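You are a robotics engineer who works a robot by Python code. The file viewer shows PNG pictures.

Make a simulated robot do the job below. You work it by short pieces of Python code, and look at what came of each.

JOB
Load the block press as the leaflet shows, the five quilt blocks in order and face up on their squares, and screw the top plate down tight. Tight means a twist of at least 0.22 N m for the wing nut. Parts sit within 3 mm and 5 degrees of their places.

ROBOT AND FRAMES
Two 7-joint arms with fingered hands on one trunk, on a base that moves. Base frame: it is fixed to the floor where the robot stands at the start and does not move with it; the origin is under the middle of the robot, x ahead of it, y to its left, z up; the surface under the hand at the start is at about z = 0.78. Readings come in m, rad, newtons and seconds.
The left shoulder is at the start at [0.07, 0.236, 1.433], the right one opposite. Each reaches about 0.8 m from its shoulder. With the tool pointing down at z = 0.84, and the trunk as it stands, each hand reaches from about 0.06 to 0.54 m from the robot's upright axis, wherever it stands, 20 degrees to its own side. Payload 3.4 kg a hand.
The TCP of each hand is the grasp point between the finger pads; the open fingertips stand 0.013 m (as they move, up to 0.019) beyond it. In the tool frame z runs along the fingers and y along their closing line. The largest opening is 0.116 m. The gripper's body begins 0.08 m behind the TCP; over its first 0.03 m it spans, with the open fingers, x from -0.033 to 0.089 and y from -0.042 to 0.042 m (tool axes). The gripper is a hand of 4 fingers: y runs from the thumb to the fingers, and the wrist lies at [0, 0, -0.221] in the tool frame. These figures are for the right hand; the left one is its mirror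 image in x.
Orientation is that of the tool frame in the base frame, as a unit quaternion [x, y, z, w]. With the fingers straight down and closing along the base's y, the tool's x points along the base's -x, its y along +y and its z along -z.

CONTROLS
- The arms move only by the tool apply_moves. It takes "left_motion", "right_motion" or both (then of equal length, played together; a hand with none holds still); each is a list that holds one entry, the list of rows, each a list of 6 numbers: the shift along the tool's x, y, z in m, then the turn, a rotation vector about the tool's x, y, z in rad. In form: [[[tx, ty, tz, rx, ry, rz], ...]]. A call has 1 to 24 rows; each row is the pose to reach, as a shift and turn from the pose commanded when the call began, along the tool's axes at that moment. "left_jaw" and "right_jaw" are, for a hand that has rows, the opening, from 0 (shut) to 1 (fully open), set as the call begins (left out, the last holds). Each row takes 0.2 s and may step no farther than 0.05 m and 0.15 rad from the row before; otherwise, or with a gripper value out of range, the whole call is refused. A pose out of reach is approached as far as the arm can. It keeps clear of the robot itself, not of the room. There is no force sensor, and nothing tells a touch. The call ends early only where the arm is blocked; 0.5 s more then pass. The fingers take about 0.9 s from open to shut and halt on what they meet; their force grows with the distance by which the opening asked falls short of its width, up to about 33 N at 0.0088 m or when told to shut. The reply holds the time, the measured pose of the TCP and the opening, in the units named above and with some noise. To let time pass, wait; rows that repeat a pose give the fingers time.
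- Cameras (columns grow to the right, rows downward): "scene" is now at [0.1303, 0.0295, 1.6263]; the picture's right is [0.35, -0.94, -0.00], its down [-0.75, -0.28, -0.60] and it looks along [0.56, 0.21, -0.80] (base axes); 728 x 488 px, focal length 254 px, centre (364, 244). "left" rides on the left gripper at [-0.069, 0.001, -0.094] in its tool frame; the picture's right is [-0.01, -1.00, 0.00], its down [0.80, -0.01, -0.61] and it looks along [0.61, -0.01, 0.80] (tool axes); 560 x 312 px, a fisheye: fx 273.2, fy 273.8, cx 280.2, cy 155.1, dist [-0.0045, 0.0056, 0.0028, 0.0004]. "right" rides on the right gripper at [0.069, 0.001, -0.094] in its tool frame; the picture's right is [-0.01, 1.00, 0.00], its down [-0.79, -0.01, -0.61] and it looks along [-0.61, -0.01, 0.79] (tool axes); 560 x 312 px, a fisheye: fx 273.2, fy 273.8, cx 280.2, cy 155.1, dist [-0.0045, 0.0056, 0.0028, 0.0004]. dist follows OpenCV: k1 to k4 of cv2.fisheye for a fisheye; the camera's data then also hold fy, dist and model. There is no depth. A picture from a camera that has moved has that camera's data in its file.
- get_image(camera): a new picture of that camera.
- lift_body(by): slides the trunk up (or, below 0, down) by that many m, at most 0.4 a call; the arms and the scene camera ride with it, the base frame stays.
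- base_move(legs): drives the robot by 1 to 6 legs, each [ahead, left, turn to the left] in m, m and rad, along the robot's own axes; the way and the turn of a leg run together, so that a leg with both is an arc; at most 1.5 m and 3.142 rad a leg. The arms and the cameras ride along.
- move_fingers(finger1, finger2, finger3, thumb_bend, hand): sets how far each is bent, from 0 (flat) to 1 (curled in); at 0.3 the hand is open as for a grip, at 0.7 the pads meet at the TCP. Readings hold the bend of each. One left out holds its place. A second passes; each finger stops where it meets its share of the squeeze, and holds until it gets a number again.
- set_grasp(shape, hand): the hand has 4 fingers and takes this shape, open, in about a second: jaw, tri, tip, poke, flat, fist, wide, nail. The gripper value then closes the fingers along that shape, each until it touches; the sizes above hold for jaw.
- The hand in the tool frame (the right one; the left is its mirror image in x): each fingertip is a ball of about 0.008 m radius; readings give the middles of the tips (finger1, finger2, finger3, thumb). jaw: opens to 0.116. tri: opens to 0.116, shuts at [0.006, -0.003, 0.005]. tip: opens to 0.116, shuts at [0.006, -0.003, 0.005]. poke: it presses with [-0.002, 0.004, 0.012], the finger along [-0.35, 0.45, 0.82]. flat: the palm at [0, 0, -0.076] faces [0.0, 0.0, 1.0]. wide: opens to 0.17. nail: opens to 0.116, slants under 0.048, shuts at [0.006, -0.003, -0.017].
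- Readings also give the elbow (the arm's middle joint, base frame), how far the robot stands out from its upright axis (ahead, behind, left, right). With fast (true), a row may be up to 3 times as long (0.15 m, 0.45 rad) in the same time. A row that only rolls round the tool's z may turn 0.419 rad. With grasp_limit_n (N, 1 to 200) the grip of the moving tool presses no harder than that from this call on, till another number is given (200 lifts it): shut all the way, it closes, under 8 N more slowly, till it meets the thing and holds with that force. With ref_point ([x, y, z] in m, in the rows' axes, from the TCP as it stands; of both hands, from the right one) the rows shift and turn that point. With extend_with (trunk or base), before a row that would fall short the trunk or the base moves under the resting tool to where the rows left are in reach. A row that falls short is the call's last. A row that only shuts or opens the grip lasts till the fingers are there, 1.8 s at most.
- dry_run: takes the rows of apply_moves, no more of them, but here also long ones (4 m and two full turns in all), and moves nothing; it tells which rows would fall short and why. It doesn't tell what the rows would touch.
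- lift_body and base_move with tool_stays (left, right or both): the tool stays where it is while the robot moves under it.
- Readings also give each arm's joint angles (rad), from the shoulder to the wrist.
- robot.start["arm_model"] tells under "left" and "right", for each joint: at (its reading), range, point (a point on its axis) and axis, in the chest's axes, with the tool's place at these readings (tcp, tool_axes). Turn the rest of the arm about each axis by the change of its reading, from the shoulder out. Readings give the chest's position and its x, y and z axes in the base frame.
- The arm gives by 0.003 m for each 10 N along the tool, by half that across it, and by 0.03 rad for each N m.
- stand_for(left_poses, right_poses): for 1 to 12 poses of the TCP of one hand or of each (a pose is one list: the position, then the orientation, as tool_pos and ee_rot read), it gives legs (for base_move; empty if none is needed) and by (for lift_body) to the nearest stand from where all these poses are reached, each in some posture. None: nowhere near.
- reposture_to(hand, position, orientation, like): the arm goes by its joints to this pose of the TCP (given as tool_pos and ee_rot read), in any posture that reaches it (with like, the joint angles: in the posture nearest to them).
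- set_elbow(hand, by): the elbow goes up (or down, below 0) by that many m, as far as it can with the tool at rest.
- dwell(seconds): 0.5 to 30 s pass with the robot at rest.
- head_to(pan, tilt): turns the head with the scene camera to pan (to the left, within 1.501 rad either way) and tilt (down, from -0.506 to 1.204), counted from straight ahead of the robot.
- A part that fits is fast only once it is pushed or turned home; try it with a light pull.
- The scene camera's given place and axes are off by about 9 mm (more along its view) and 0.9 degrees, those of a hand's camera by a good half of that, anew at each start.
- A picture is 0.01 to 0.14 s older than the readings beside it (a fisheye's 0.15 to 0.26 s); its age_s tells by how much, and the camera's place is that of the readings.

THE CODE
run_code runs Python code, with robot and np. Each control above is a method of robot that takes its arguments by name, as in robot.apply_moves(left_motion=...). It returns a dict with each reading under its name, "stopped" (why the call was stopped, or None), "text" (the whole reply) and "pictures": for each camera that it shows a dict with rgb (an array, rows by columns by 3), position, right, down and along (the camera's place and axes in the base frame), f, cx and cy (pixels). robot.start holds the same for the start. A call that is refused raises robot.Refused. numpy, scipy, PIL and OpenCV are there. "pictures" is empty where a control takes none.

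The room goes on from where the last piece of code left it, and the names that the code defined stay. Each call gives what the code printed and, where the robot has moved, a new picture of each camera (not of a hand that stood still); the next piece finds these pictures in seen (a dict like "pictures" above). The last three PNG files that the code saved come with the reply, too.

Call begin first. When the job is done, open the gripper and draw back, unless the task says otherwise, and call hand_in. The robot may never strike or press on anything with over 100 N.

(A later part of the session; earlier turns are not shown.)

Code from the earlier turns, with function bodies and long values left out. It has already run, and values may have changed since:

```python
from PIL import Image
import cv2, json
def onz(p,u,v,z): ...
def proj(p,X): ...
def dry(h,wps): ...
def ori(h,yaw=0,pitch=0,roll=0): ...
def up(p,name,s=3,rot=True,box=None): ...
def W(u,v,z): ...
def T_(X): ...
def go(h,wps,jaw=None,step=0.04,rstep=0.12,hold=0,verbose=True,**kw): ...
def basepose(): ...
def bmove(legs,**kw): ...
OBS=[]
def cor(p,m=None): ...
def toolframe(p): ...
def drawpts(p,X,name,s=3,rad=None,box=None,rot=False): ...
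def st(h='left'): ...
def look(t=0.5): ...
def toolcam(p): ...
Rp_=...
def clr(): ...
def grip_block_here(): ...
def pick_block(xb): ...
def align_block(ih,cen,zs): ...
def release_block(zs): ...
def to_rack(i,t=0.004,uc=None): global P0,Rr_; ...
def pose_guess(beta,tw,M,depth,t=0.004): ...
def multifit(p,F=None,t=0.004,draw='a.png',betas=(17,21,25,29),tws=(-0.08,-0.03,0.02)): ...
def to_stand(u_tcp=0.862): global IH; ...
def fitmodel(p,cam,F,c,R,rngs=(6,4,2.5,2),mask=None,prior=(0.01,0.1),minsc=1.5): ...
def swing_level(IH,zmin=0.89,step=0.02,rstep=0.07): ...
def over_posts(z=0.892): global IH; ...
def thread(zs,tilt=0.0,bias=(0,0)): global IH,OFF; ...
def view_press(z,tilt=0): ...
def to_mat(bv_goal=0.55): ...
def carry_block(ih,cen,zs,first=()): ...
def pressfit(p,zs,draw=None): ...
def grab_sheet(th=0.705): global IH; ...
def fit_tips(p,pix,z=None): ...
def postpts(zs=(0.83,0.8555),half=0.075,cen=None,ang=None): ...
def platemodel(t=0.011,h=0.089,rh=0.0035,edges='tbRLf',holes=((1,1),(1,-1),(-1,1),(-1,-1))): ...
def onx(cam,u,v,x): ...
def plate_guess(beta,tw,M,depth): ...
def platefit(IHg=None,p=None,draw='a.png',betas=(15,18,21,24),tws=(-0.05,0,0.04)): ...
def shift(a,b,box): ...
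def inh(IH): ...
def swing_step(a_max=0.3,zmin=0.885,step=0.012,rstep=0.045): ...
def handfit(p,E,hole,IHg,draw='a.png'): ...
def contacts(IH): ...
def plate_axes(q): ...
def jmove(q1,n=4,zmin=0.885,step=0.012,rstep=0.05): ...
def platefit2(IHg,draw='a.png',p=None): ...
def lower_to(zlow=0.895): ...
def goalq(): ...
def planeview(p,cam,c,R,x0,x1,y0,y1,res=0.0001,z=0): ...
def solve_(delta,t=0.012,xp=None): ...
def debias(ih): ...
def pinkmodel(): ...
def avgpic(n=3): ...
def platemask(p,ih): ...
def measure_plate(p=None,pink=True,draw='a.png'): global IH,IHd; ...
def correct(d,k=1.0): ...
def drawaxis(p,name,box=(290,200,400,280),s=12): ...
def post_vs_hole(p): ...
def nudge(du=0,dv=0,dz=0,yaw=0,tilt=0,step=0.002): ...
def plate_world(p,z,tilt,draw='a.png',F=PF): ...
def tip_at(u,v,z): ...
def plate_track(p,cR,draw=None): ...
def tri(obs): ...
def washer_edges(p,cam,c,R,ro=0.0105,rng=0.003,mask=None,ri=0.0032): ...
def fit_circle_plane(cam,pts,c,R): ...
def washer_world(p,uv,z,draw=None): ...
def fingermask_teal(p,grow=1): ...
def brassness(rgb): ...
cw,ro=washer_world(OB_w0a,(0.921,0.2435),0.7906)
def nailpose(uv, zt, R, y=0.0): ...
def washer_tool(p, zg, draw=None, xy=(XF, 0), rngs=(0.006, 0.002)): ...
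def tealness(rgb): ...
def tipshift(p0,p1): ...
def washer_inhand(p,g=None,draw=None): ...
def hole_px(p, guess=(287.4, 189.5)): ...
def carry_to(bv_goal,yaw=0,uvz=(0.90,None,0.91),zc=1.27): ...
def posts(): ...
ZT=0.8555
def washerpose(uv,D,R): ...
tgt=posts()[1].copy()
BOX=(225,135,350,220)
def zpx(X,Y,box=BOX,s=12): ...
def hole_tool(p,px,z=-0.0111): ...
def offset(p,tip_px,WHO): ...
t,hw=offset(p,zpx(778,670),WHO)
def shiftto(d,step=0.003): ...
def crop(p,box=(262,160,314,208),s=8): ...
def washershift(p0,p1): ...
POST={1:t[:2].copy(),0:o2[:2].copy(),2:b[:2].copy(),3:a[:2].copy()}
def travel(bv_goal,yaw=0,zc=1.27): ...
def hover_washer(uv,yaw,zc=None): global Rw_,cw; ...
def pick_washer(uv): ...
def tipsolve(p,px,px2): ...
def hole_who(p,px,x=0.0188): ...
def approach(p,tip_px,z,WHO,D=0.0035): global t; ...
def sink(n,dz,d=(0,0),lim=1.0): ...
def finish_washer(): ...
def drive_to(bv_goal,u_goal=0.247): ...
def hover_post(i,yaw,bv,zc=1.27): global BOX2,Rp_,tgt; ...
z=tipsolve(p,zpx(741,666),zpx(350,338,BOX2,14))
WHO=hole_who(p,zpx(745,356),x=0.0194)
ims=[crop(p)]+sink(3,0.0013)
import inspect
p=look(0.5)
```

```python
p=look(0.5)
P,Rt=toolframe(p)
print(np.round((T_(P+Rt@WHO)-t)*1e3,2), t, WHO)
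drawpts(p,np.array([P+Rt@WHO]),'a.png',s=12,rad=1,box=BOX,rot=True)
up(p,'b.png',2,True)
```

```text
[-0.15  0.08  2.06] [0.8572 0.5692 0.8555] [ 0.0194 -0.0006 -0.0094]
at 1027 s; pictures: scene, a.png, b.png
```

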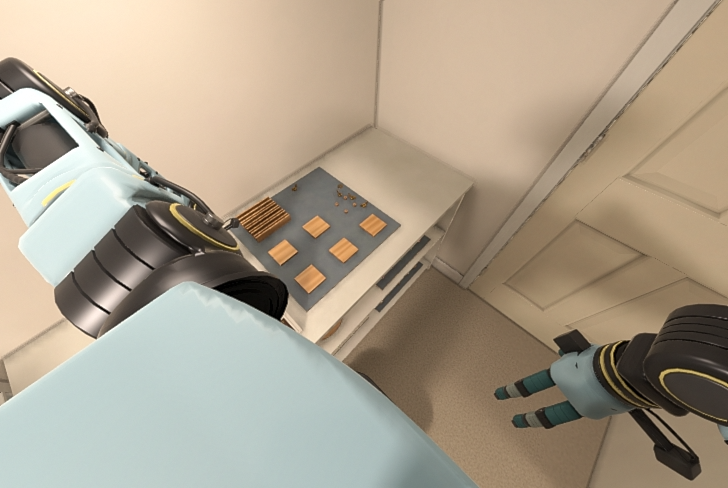

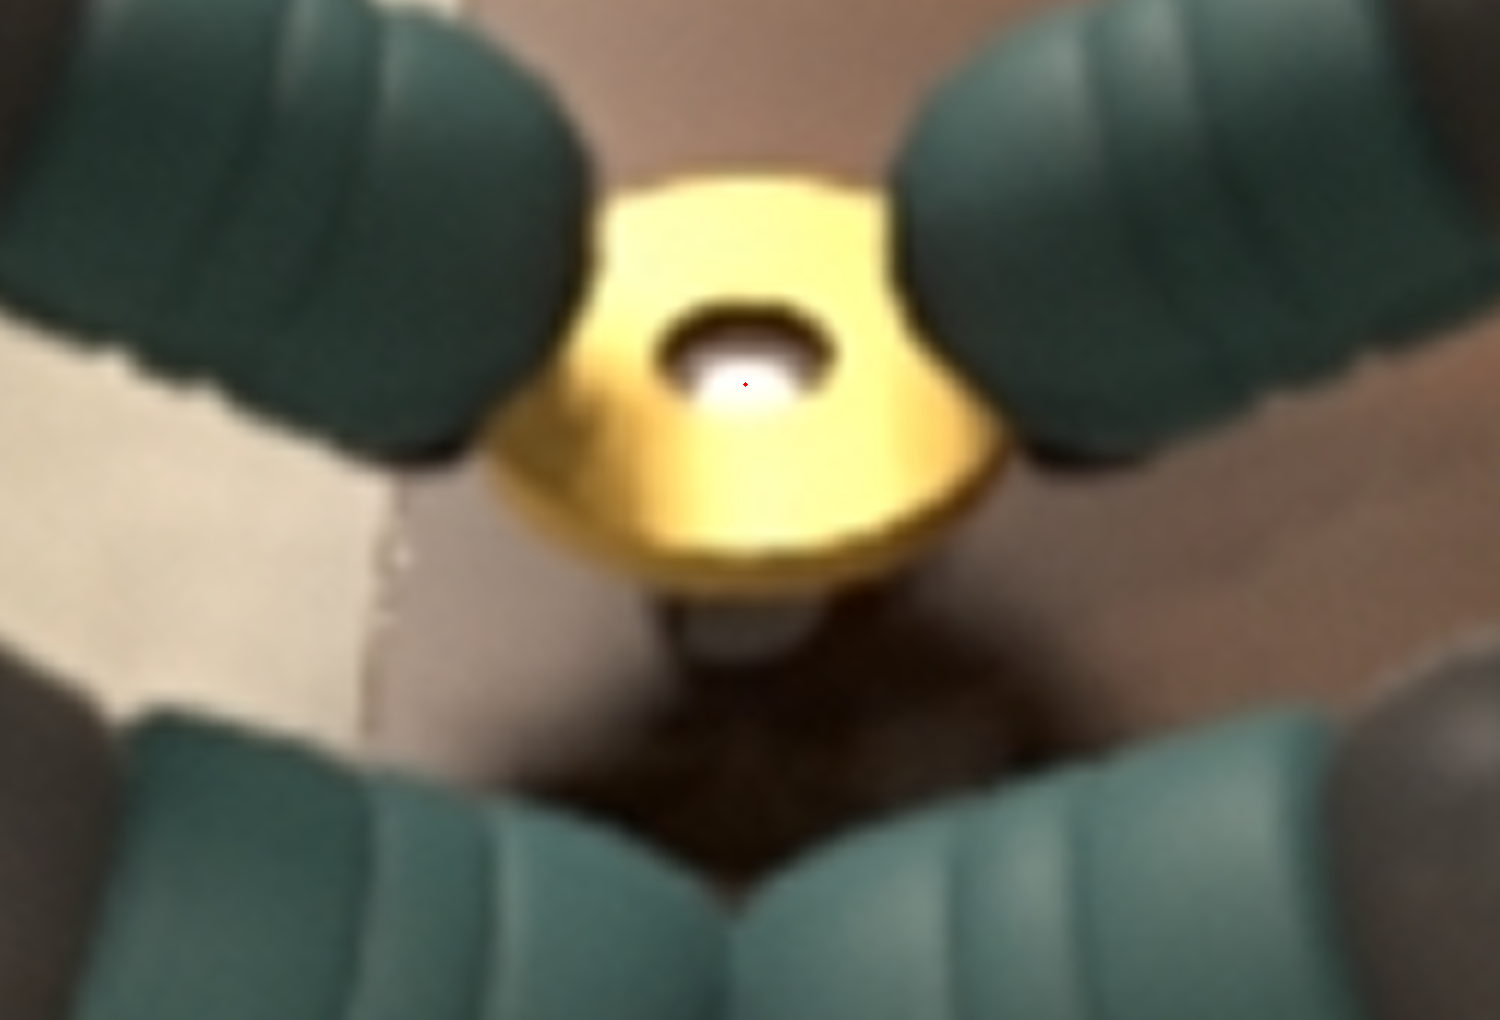

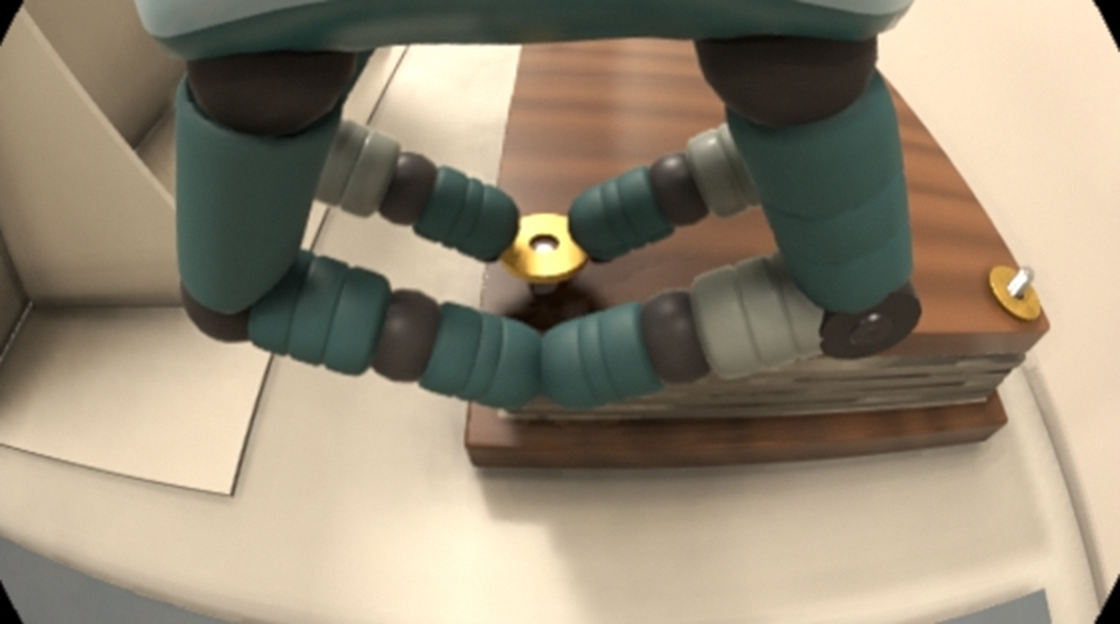

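```python
pref=p
ims=[crop(p)]+sink(1,0.0003,(0,-0.0009))
ims+=sink(2,0.001,(0,0))
Image.fromarray(np.hstack(ims)).save('a.png')
```

```text
[ 0.03 -1.35 -0.15] [-0.89  0.21]
[ 1.39 -0.87 -1.54] [-1.02  0.31]
[ 0.84 -1.09 -2.22] [-1.06  0.17]
at 1031 s; pictures: scene, a.png
```

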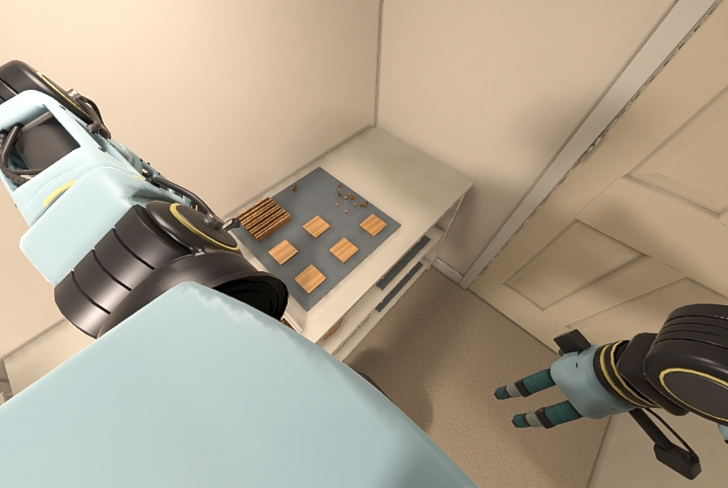

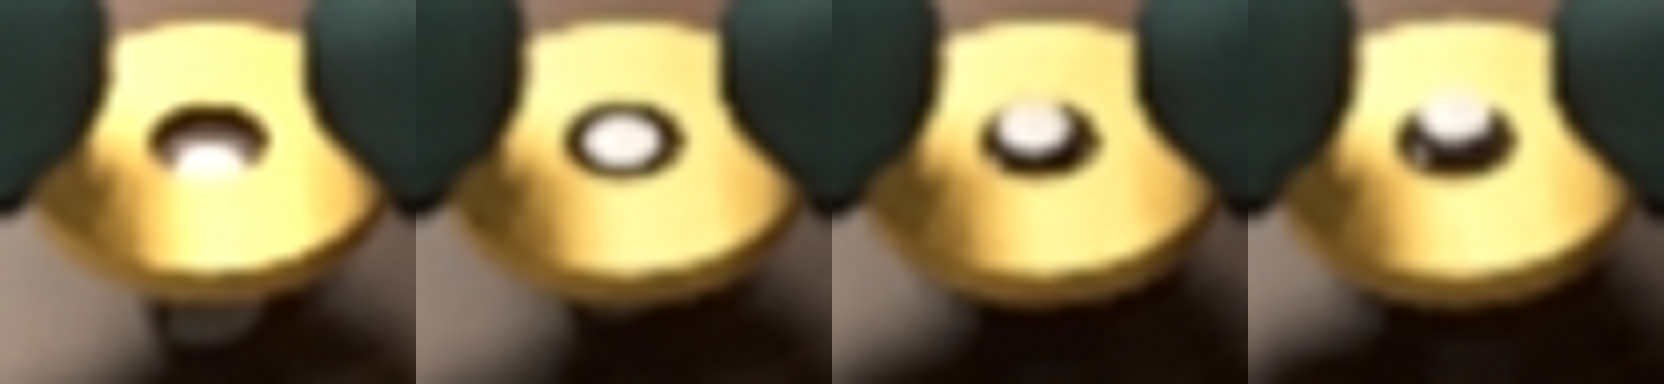

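```python
finish_washer()
p=look(); up(p,'b.png',2,True)
```

```text
[ 0.06 -2.8  -4.6 ] [-1.91 -0.01]
[ 0.41 -1.76 -6.46] [-2.96  0.26]
[-0.84 -1.48 -9.36] [-3.2   1.39]
jaw 0.22 bend [0.66, 0.66, 0.66, 0.48] gap 0.0246 [[-0.0194, 0.0202, -0.0167], [0.0187, 0.0209, -0.0168], [0.02, -0.0204, -0.017], [-0.019, -0.0214, -0.0165]] t 1035.9
left at uvz [0.8577 0.549  0.8721] err mm [ 1.3 -1.7  1.9] rot err [ 0.    -0.003 -0.004] gap 0.0246 t 1037.4
at 1038 s; pictures: scene, left, a.png, b.png
```

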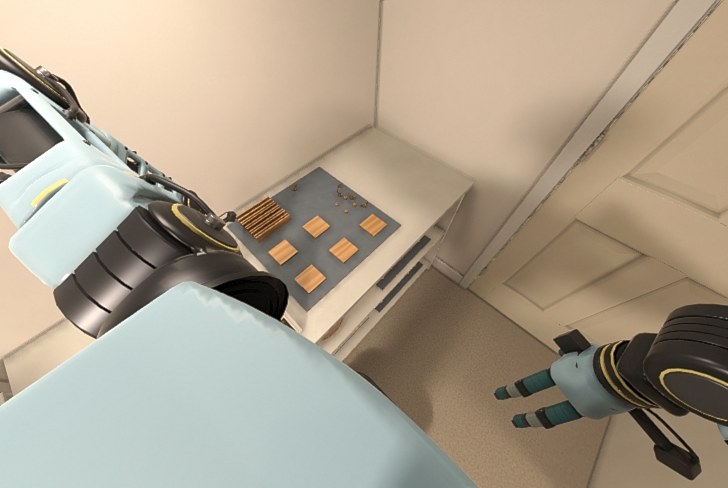

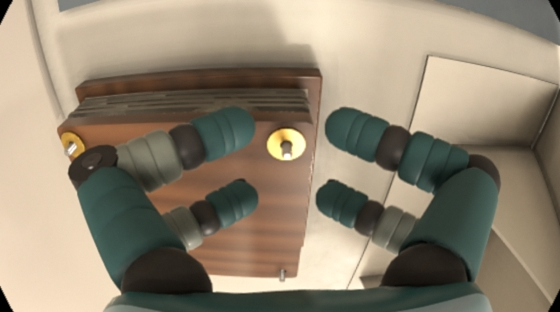

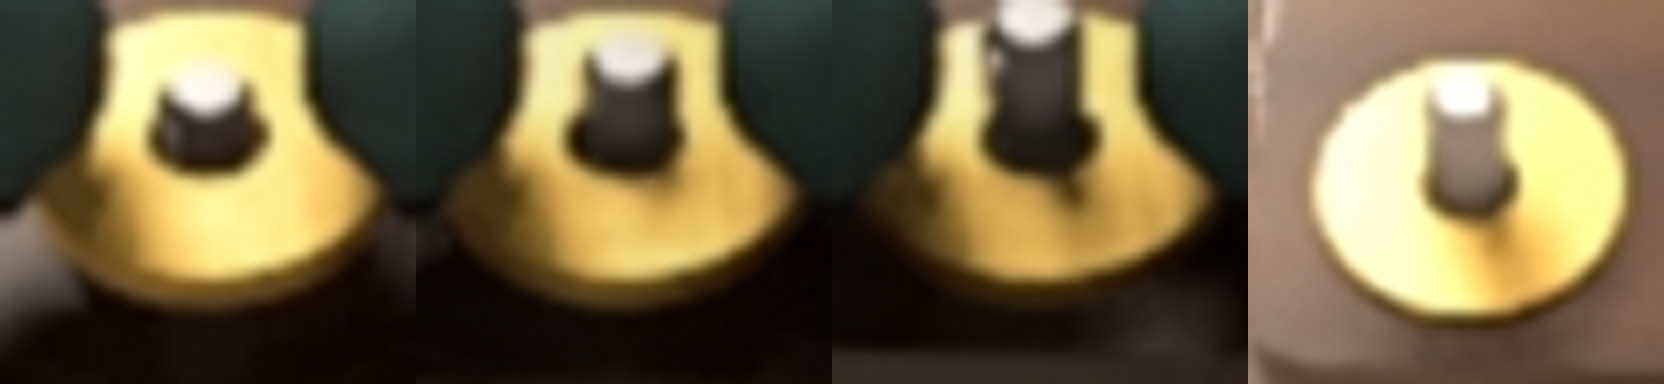

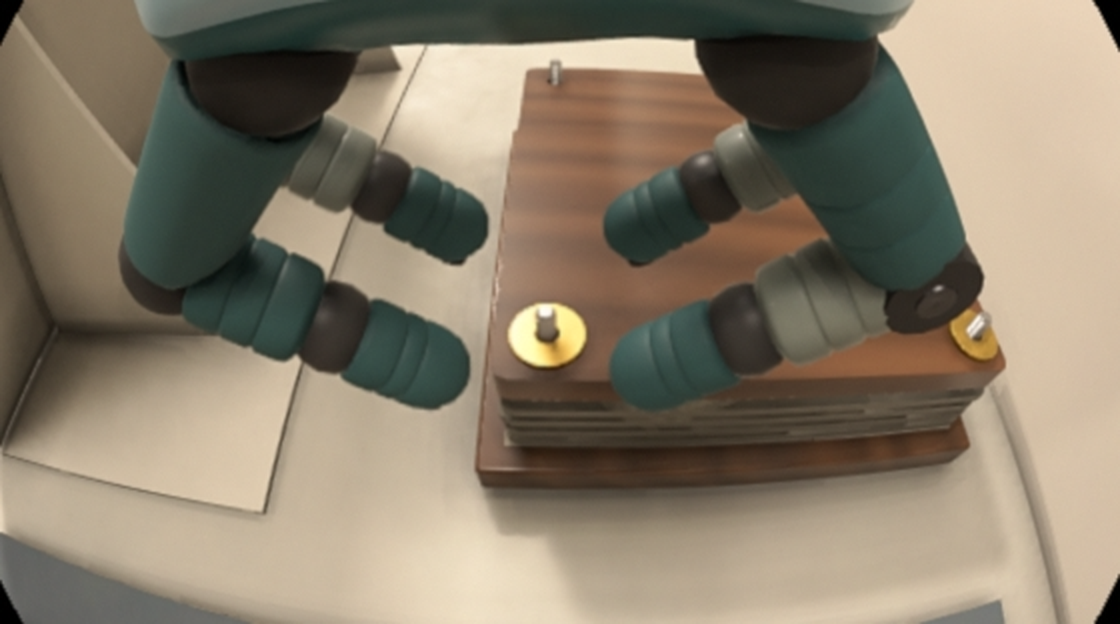

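```python
travel(0.27,yaw=1.2,zc=1.27)
hover_washer((0.8785,0.0624),1.83,1.25)
print(cw)
```

```text
chest [0.2539 0.6601 1.2708]
q [0.511, 2.128, -1.71, 1.641, 2.381, -0.59, 0.232] elbow [0.732  0.6472 1.3766] chest z 1.2708
base u,v,h [ 0.2431  0.267  -1.577 ] t 1045.0
tool [0.8925 0.1677 0.9109] leaflet 0.396
chest [0.2433 0.2646 1.2498]
every row is in reach
left fingertips at the last pose, as now bent (base frame): [[0.906, -0.048, 0.795], [0.899, -0.011, 0.794], [0.862, -0.017, 0.794], [0.868, -0.055, 0.794]]
left at uvz [0.8835 0.0438 0.8234] err mm [ 0.2 -0.2 -0.8] rot err [ 0.    -0.003  0.002] gap 0.0233 t 1049.3
q [0.113, 1.789, -1.183, 1.419, 2.197, -0.618, 1.201] elbow [0.7509 0.1856 1.2855] chest z 1.2483
washer [0.878  0.0622 0.7906] OD 22.92 hole [0.8779 0.0621 0.7906] ID 5.26 48 48 0.17 0.12
[0.878  0.0622 0.7906]
at 1050 s; pictures: scene, right, left, a.png
```

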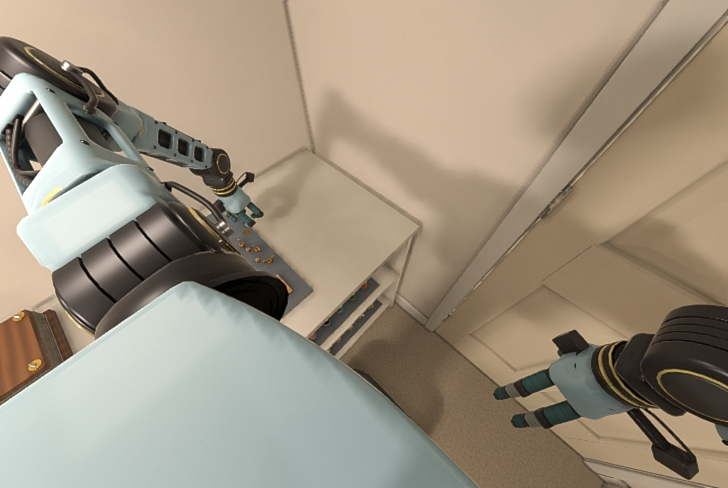

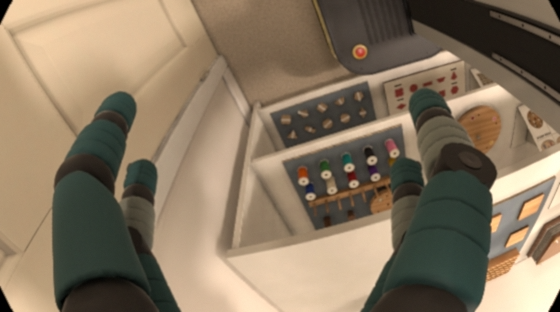

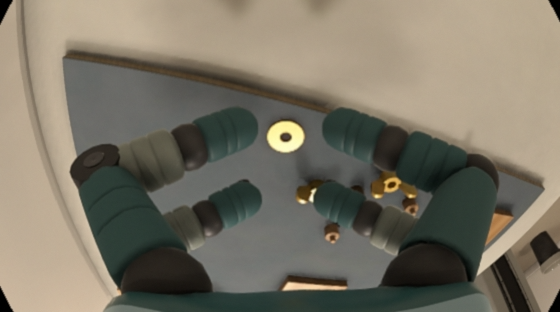

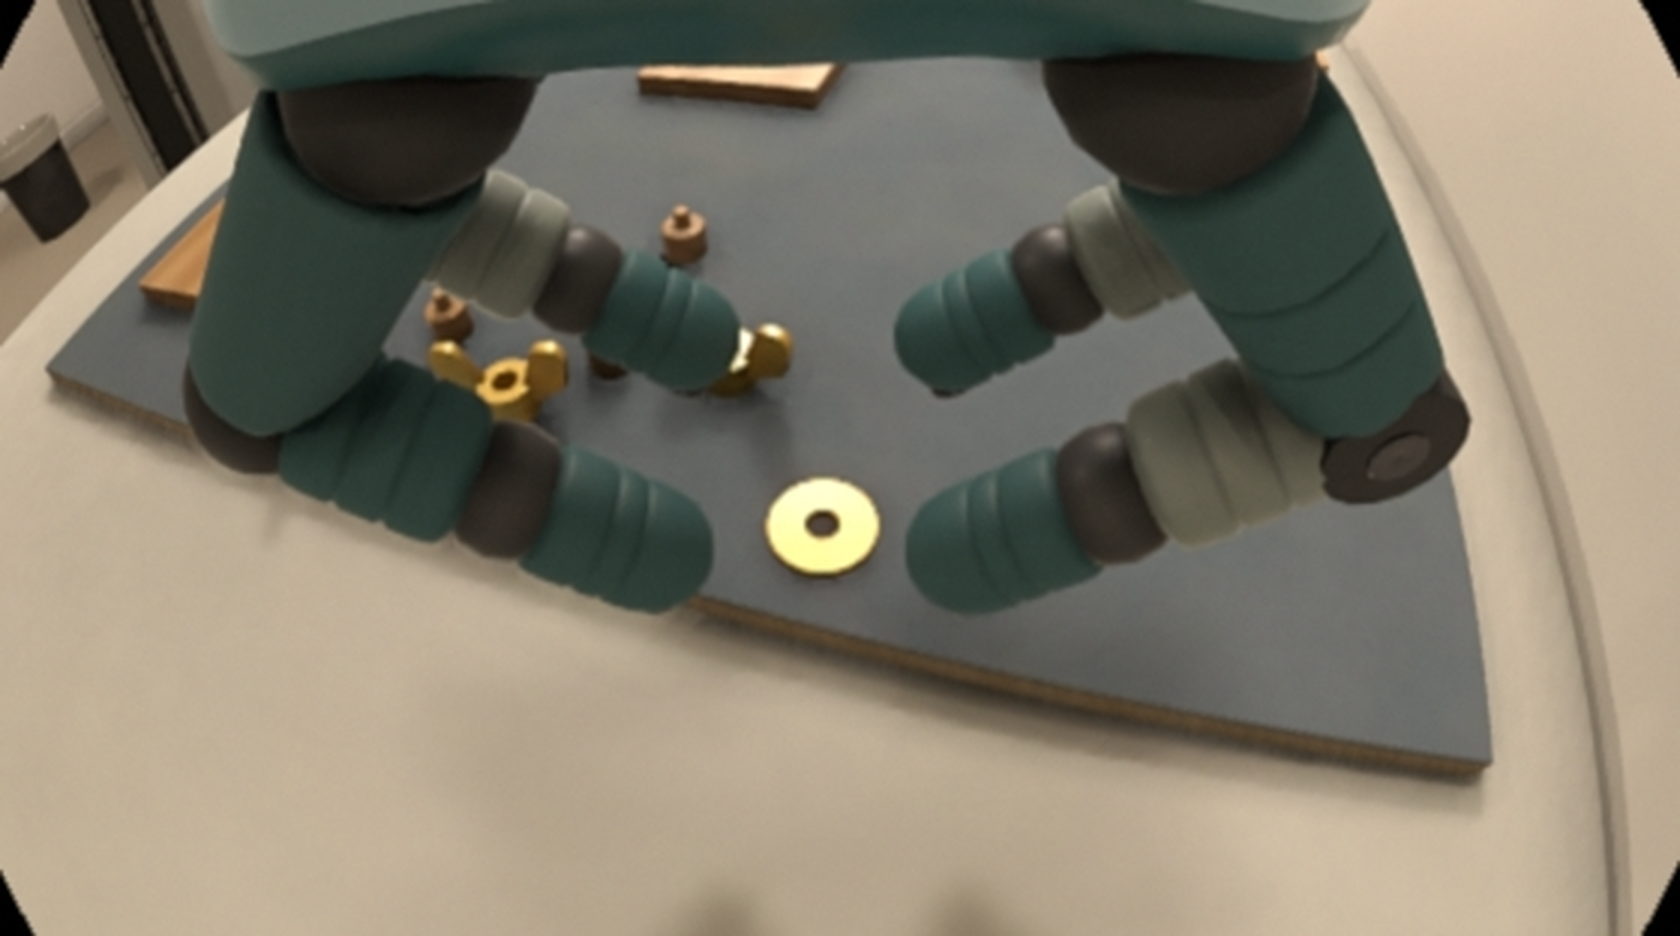

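```python
pick_washer(cw)
```

```text
in tool mm [17.5  0.3 -3.8] OD 20.21 hole [17.5  0.3] ID 0.0 32 8 0.25 0
  in tool mm [17.1 -0.1 -7.7] OD 18.91 hole [17.1 -0.1] ID 0.0 35 1 0.2 0
tips over mat 0.0006 0.0228
  in tool mm [ 19.8  -0.2 -11.1] OD 21.23 hole [19.8 -0.2] ID 0.0 31 0 0.2 0
tips over mat 0.0005 0.0228
  in tool mm [ 17.5   0.1 -11.1] OD 18.29 hole [15.7  0.2] ID 6.44 36 16 0.27 0.04
tips over mat 0.0003 0.0228
  in tool mm [ 17.8  -0.1 -11.1] OD 18.25 hole [16.   0.3] ID 6.41 30 13 0.3 0.06
jaw 0.0 bend [0.76, 0.72, 0.72, 0.54] gap 0.0029 [[-0.0195, 0.0066, -0.0185], [0.0187, 0.0124, -0.0178], [0.0193, -0.0137, -0.0181], [-0.0195, -0.0061, -0.0189]] t 1058.8
[0.76, 0.72, 0.72, 0.55] [[-0.0195, 0.0066, -0.0185], [0.0187, 0.0124, -0.0178], [0.0189, -0.0127, -0.0181], [-0.0195, -0.0062, -0.018]]
at 1062 s; pictures: scene, left, a.png
```

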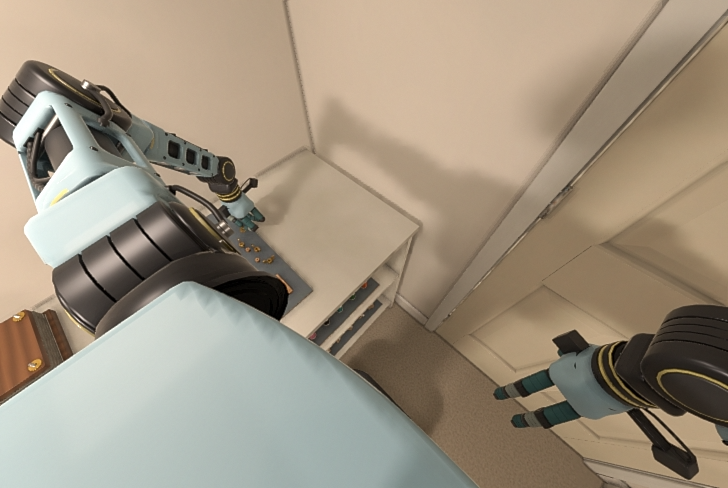

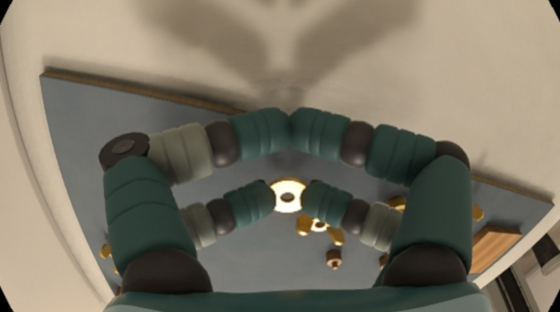

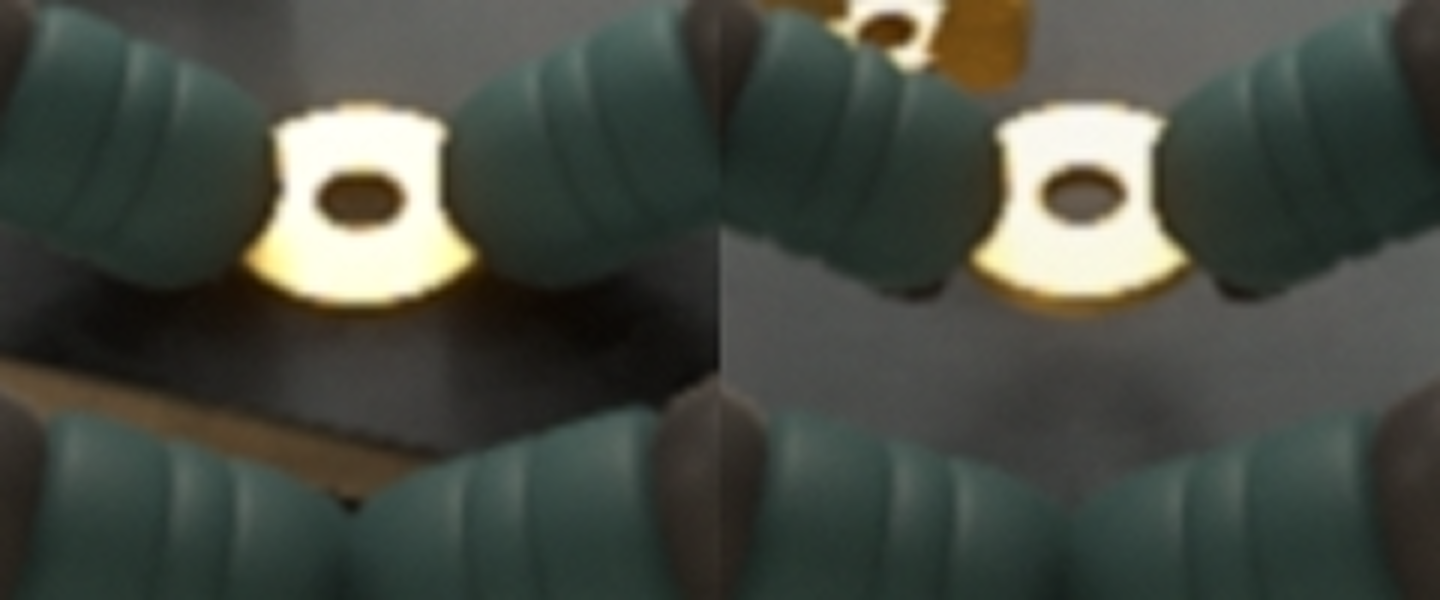

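```python
p=hover_post(3,np.pi/2,0.80,1.33)
```

```text
chest [0.2437 0.2639 1.326 ]
q [0.483, 1.941, -1.784, 1.496, 2.52, -0.494, 0.492] elbow [0.7418 0.2328 1.3891] chest z 1.326
base u,v,h [ 0.2522  0.8002 -1.591 ] t 1069.6
tool [0.9095 0.689  0.9107] leaflet 0.22
every row is in reach
left fingertips at the last pose, as now bent (base frame): [[0.921, 0.602, 0.853], [0.931, 0.639, 0.852], [0.905, 0.641, 0.852], [0.908, 0.603, 0.853]]
left at uvz [0.859  0.6978 0.8624] err mm [ 0.2 -1.3 -0.7] rot err [-0.003 -0.    -0.004] gap 0.002 t 1071.9
q [0.424, 1.861, -1.831, 1.613, 2.478, -0.279, 0.586] elbow [0.7571 0.7426 1.3684] chest z 1.3262
0.159
other 0 (35, 137, 85, 187)
at 1072 s; pictures: scene, right, left, a.png, b.png
```

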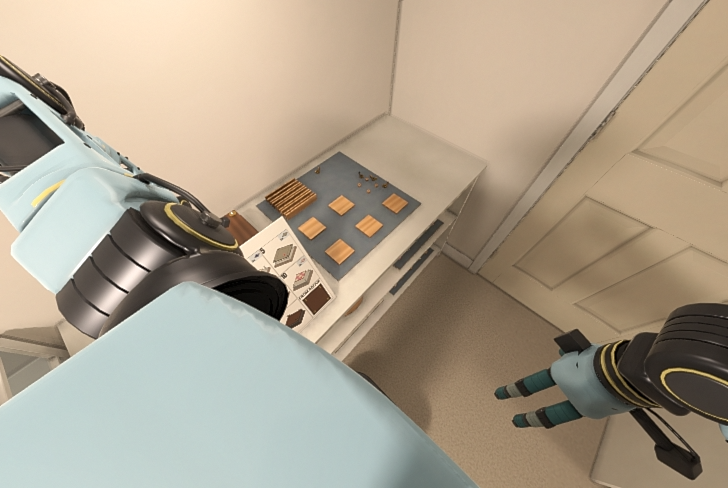

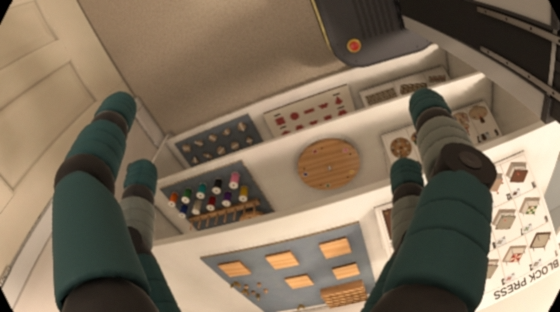

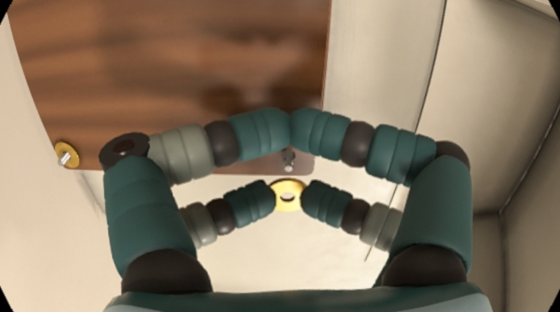

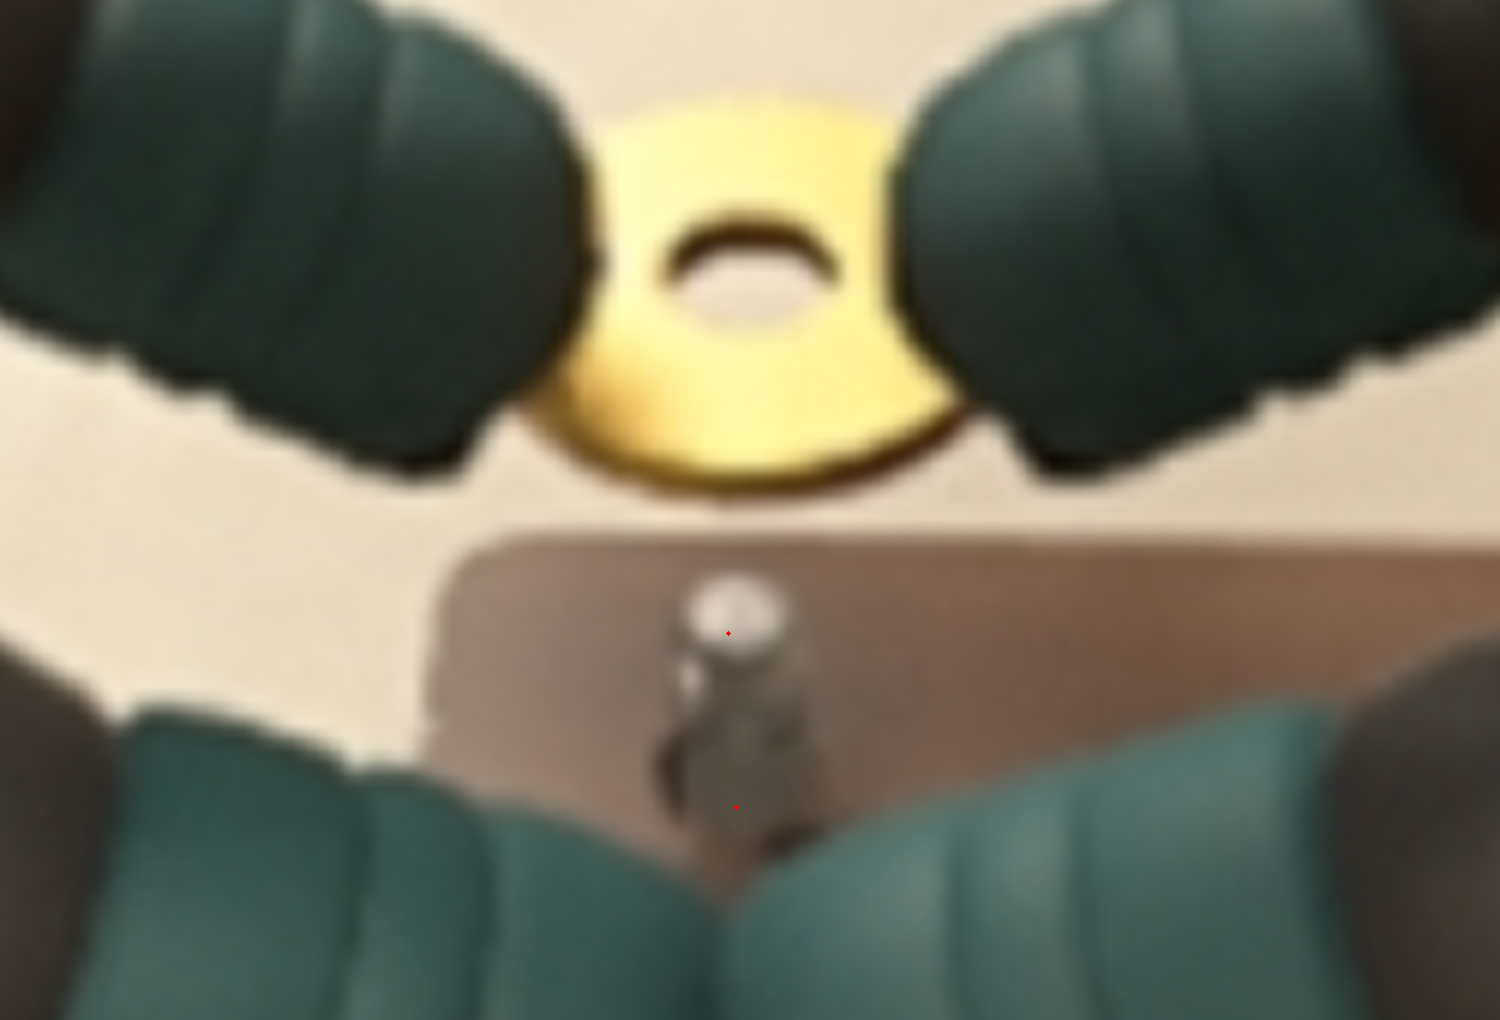

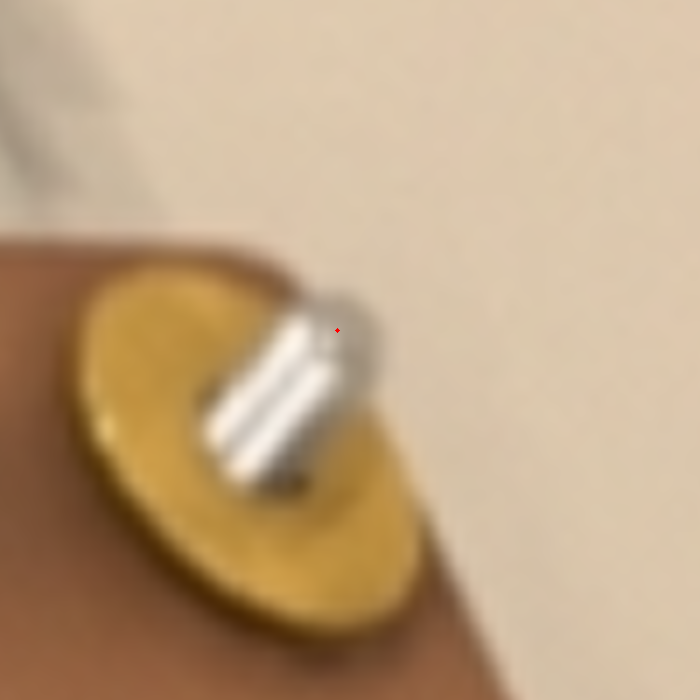

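```python
ims=[]
for q in OBS[-7:]:
    Pt,Rt=toolframe(q); print(T_(Pt), 'mat in tool z', round(Pt[2]-0.7906,4))
    ims.append(cv2.resize(q['rgb'][140:225,252:324][::-1,::-1],None,fx=4,fy=4,interpolation=cv2.INTER_CUBIC))
Image.fromarray(np.hstack(ims)).save('a.png')
cam=toolcam(p)
for z in (-0.009,-0.010,-0.011,-0.012,-0.013,-0.014,-0.015):
    print(z, onz(cam,*zpx(752,272),z), 'near edge',onz(cam,*zpx(748,472),z)[0],'far edge',onz(cam,*zpx(752,92),z)[0], 'hole w',onz(cam,*zpx(665,272),z)[1]-onz(cam,*zpx(840,272),z)[1])
z=tipsolve(p,zpx(736,613),zpx(340,335,BOX2,14))
```

```text
[0.8843 0.0413 0.7829] mat in tool z -0.0077
[0.8845 0.0402 0.7798] mat in tool z -0.0108
[0.8846 0.0402 0.7797] mat in tool z -0.0109
[0.8848 0.0403 0.7795] mat in tool z -0.0111
[0.8842 0.0397 0.7796] mat in tool z -0.011
[0.8837 0.041  0.8013] mat in tool z 0.0107
[0.8599 0.6978 0.8627] mat in tool z 0.0721
-0.009 [ 0.0262 -0.0005 -0.009 ] near edge 0.015172916804118905 far edge 0.037457553503971494 hole w -0.007091822480967799
-0.01 [ 0.0252 -0.0005 -0.01  ] near edge 0.014245852143493443 far edge 0.036288189531719514 hole w -0.007014713586240916
-0.011 [ 0.0241 -0.0004 -0.011 ] near edge 0.01331878748286798 far edge 0.03511882555946756 hole w -0.0069376046915140335
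-0.012 [ 0.0231 -0.0004 -0.012 ] near edge 0.012391722822242504 far edge 0.03394946158721561 hole w -0.0068604957967871505
-0.013 [ 0.022  -0.0003 -0.013 ] near edge 0.011464658161617042 far edge 0.03278009761496367 hole w -0.006783386902060266
-0.014 [ 0.021  -0.0003 -0.014 ] near edge 0.01053759350099158 far edge 0.03161073364271172 hole w -0.0067062780073333834
-0.015 [ 0.0199 -0.0002 -0.015 ] near edge 0.009610528840366117 far edge 0.03044136967045974 hole w -0.0066291691126064995
tip z by spacing 0.8551
at 1072 s; pictures: none, as the robot has not moved
```

View a.png

```text
The path a.png is not an absolute path, it should start with `/`. Maybe you meant /a.png?
```

```python
q=OBS[-3]; Pt,Rt=toolframe(q); print(T_(Pt))
print(onz(toolcam(q),348-360/6-0.5,230-198/6-0.5,-0.011))
q=OBS[-2]
print(onz(toolcam(q),348-(1082-720)/6-0.5,230-195/6-0.5,-0.011))
Image.fromarray(np.hstack(ims)).save('a.png')
```

```text
[0.8842 0.0397 0.7796]
[ 0.0239 -0.0007 -0.011 ]
[ 0.0242 -0.0006 -0.011 ]
at 1072 s; pictures: none, as the robot has not moved
```

```python
WHO=hole_who(p,zpx(752,272),x=0.0240)
p=approach(p,zpx(736,613),(z+0.8555)/2,WHO)
```

```text
hole top in tool [ 0.024  -0.0004 -0.0111]
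post [0.8585 0.7198 0.8553] washer-post mm [ 1.05  2.02 16.87]
[-0.69  0.15  2.95]
at 1074 s; pictures: scene, left, a.png
```

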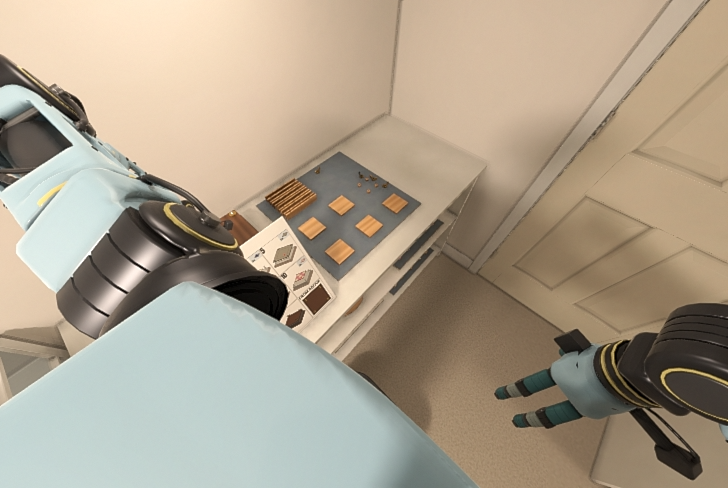

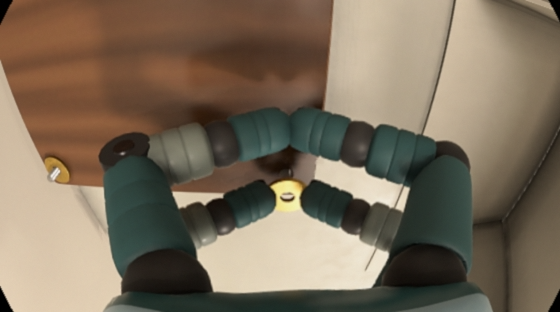

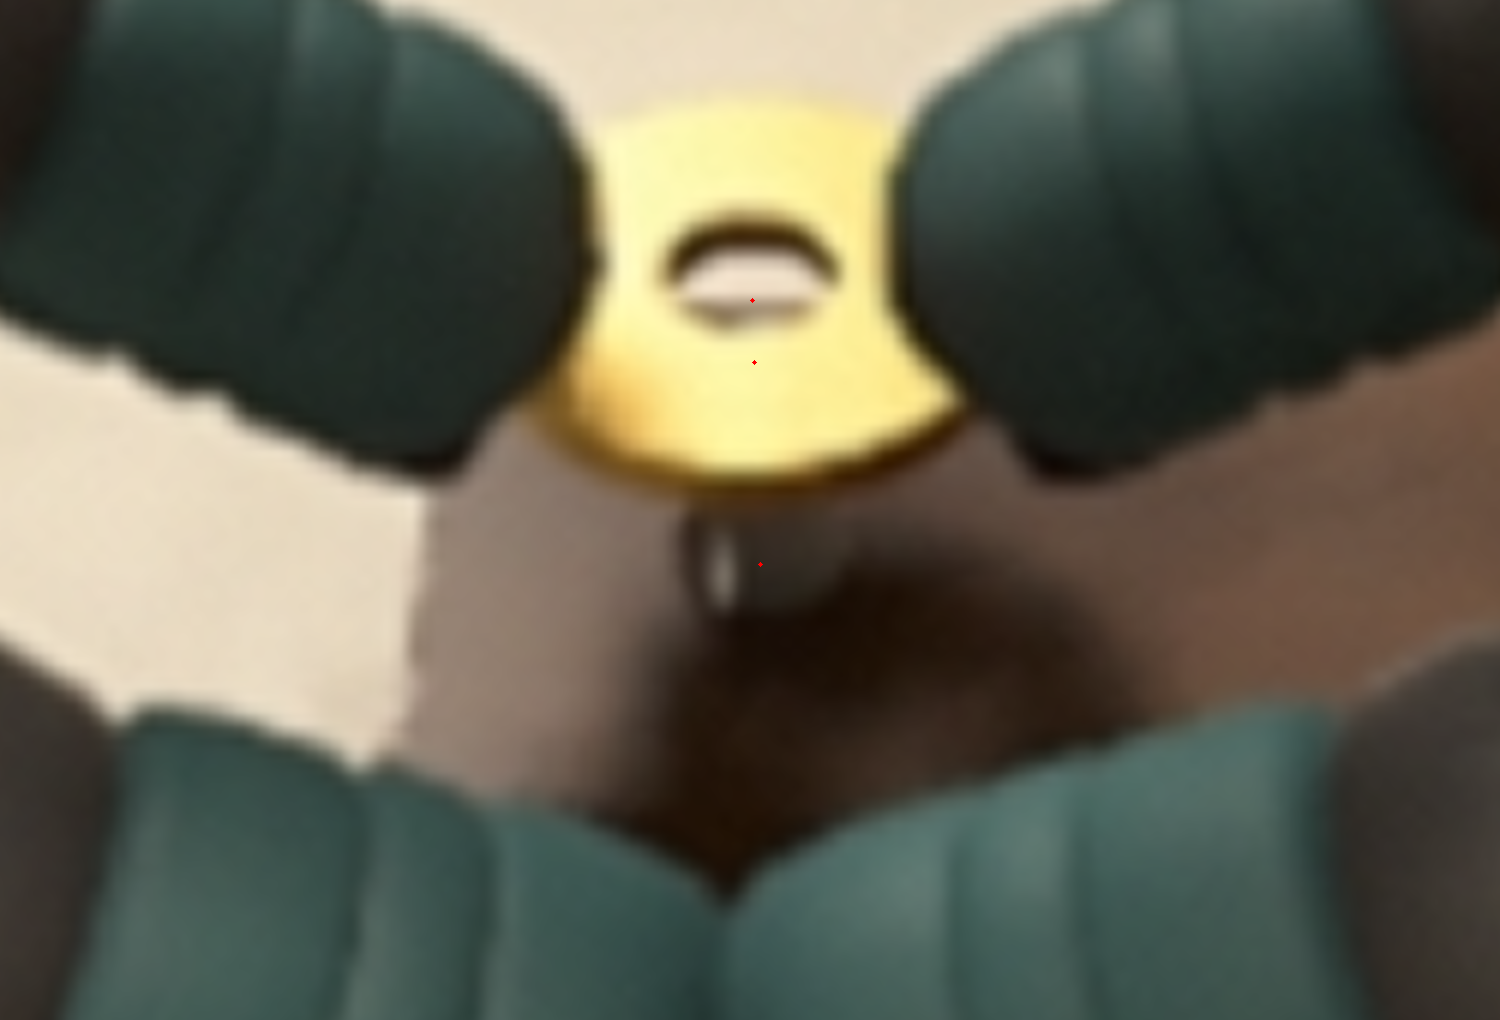

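```python
pref=p
def washershift(p0,p1,box=(272,176,304,190)):
    try: return np.round(shift(brassness(p0['rgb']),brassness(p1['rgb']),box),2)
    except Exception: return np.array([9,9])
def crop(p,box=(262,166,314,214),s=8): return cv2.resize(p['rgb'][box[1]:box[3],box[0]:box[2]][::-1,::-1],None,fx=s,fy=s,interpolation=cv2.INTER_CUBIC)
ims=[crop(p)]+sink(2,0.0011)
Image.fromarray(np.hstack(ims)).save('a.png')
```

```text
[ 0.08 -1.99  2.35] [ 0.06 -0.23]
[ 0.31 -1.33  2.99] [-0.2   0.24]
at 1076 s; pictures: scene, a.png
```

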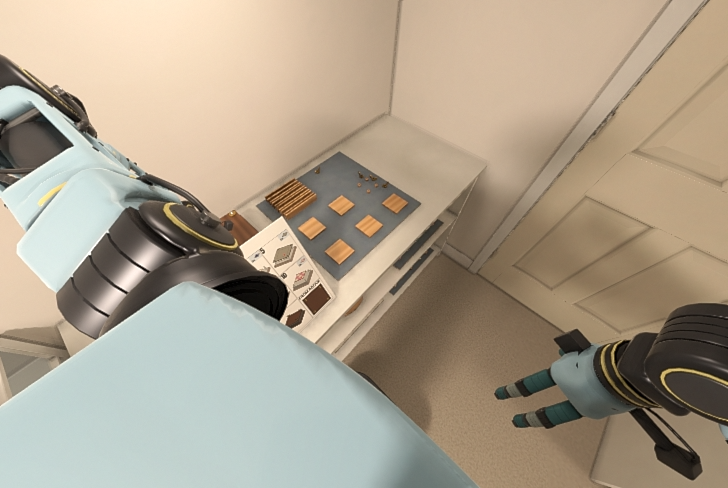

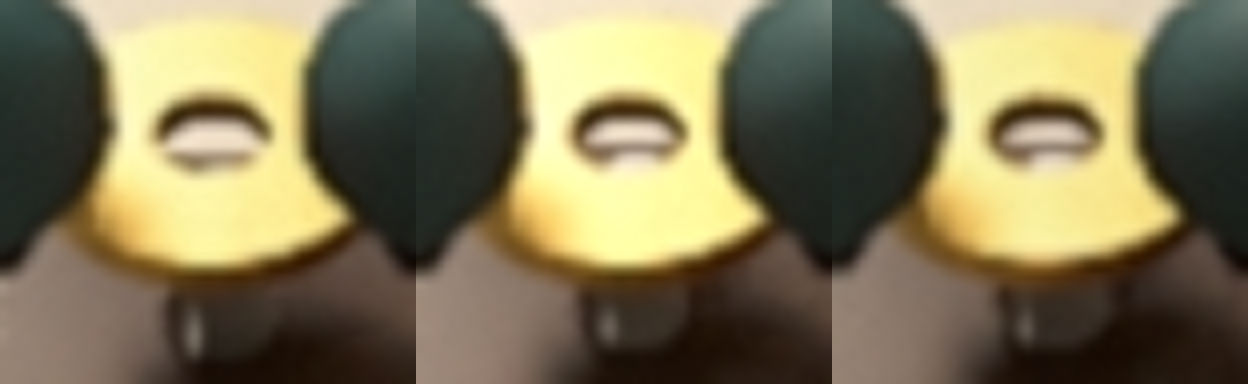

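```python
ims=sink(3,0.0012)
Image.fromarray(np.hstack(ims)).save('a.png')
```

```text
[ 0.02 -0.89  2.74] [-0.    1.04]
washer moved
at 1077 s; pictures: scene, a.png
```

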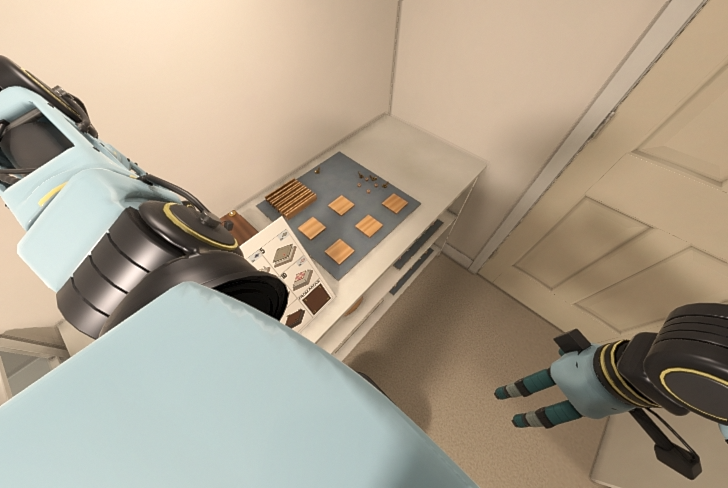

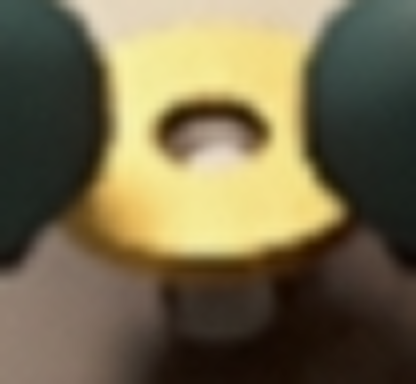

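```python
ims=sink(1,0.0002,(0,-0.0009),lim=2)
Image.fromarray(np.hstack(ims)).save('a.png')
```

```text
[-0.57 -1.37  0.32] [-1.06  0.99]
at 1078 s; pictures: scene, a.png
```

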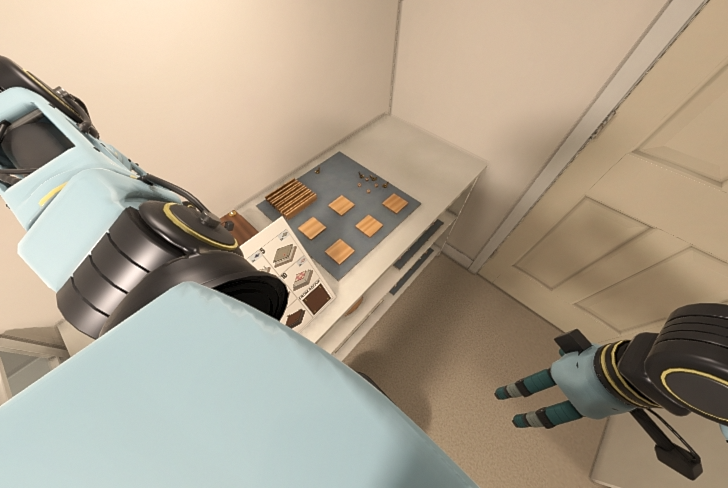

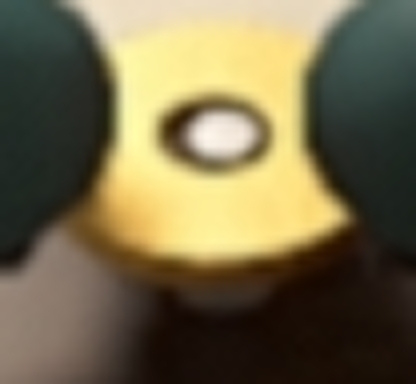

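```python
ims=sink(2,0.0012,(0.0003,0.0003),lim=2.5)
finish_washer()
p=look(); up(p,'b.png',2,True)
```

```text
[-0.9  -1.86 -0.93] [-1.2   0.49]
[ 0.01 -0.61 -2.86] [-1.97 -1.08]
[-0.3   0.53 -4.35] [-3.07 -0.94]
[-0.44 -0.11 -8.28] [-2.91 -1.76]
[-0.38 -0.63 -9.8 ] [-2.25 -1.77]
jaw 0.22 bend [0.65, 0.65, 0.66, 0.48] gap 0.0263 [[-0.0189, 0.021, -0.0188], [0.0192, 0.0208, -0.0183], [0.0191, -0.0211, -0.0162], [-0.0187, -0.021, -0.0176]] t 1087.7
left at uvz [0.8588 0.6945 0.87  ] err mm [ 0.7 -1.9 -1.5] rot err [ 0.    -0.003 -0.005] gap 0.0263 t 1089.2
at 1090 s; pictures: scene, left, a.png, b.png
```

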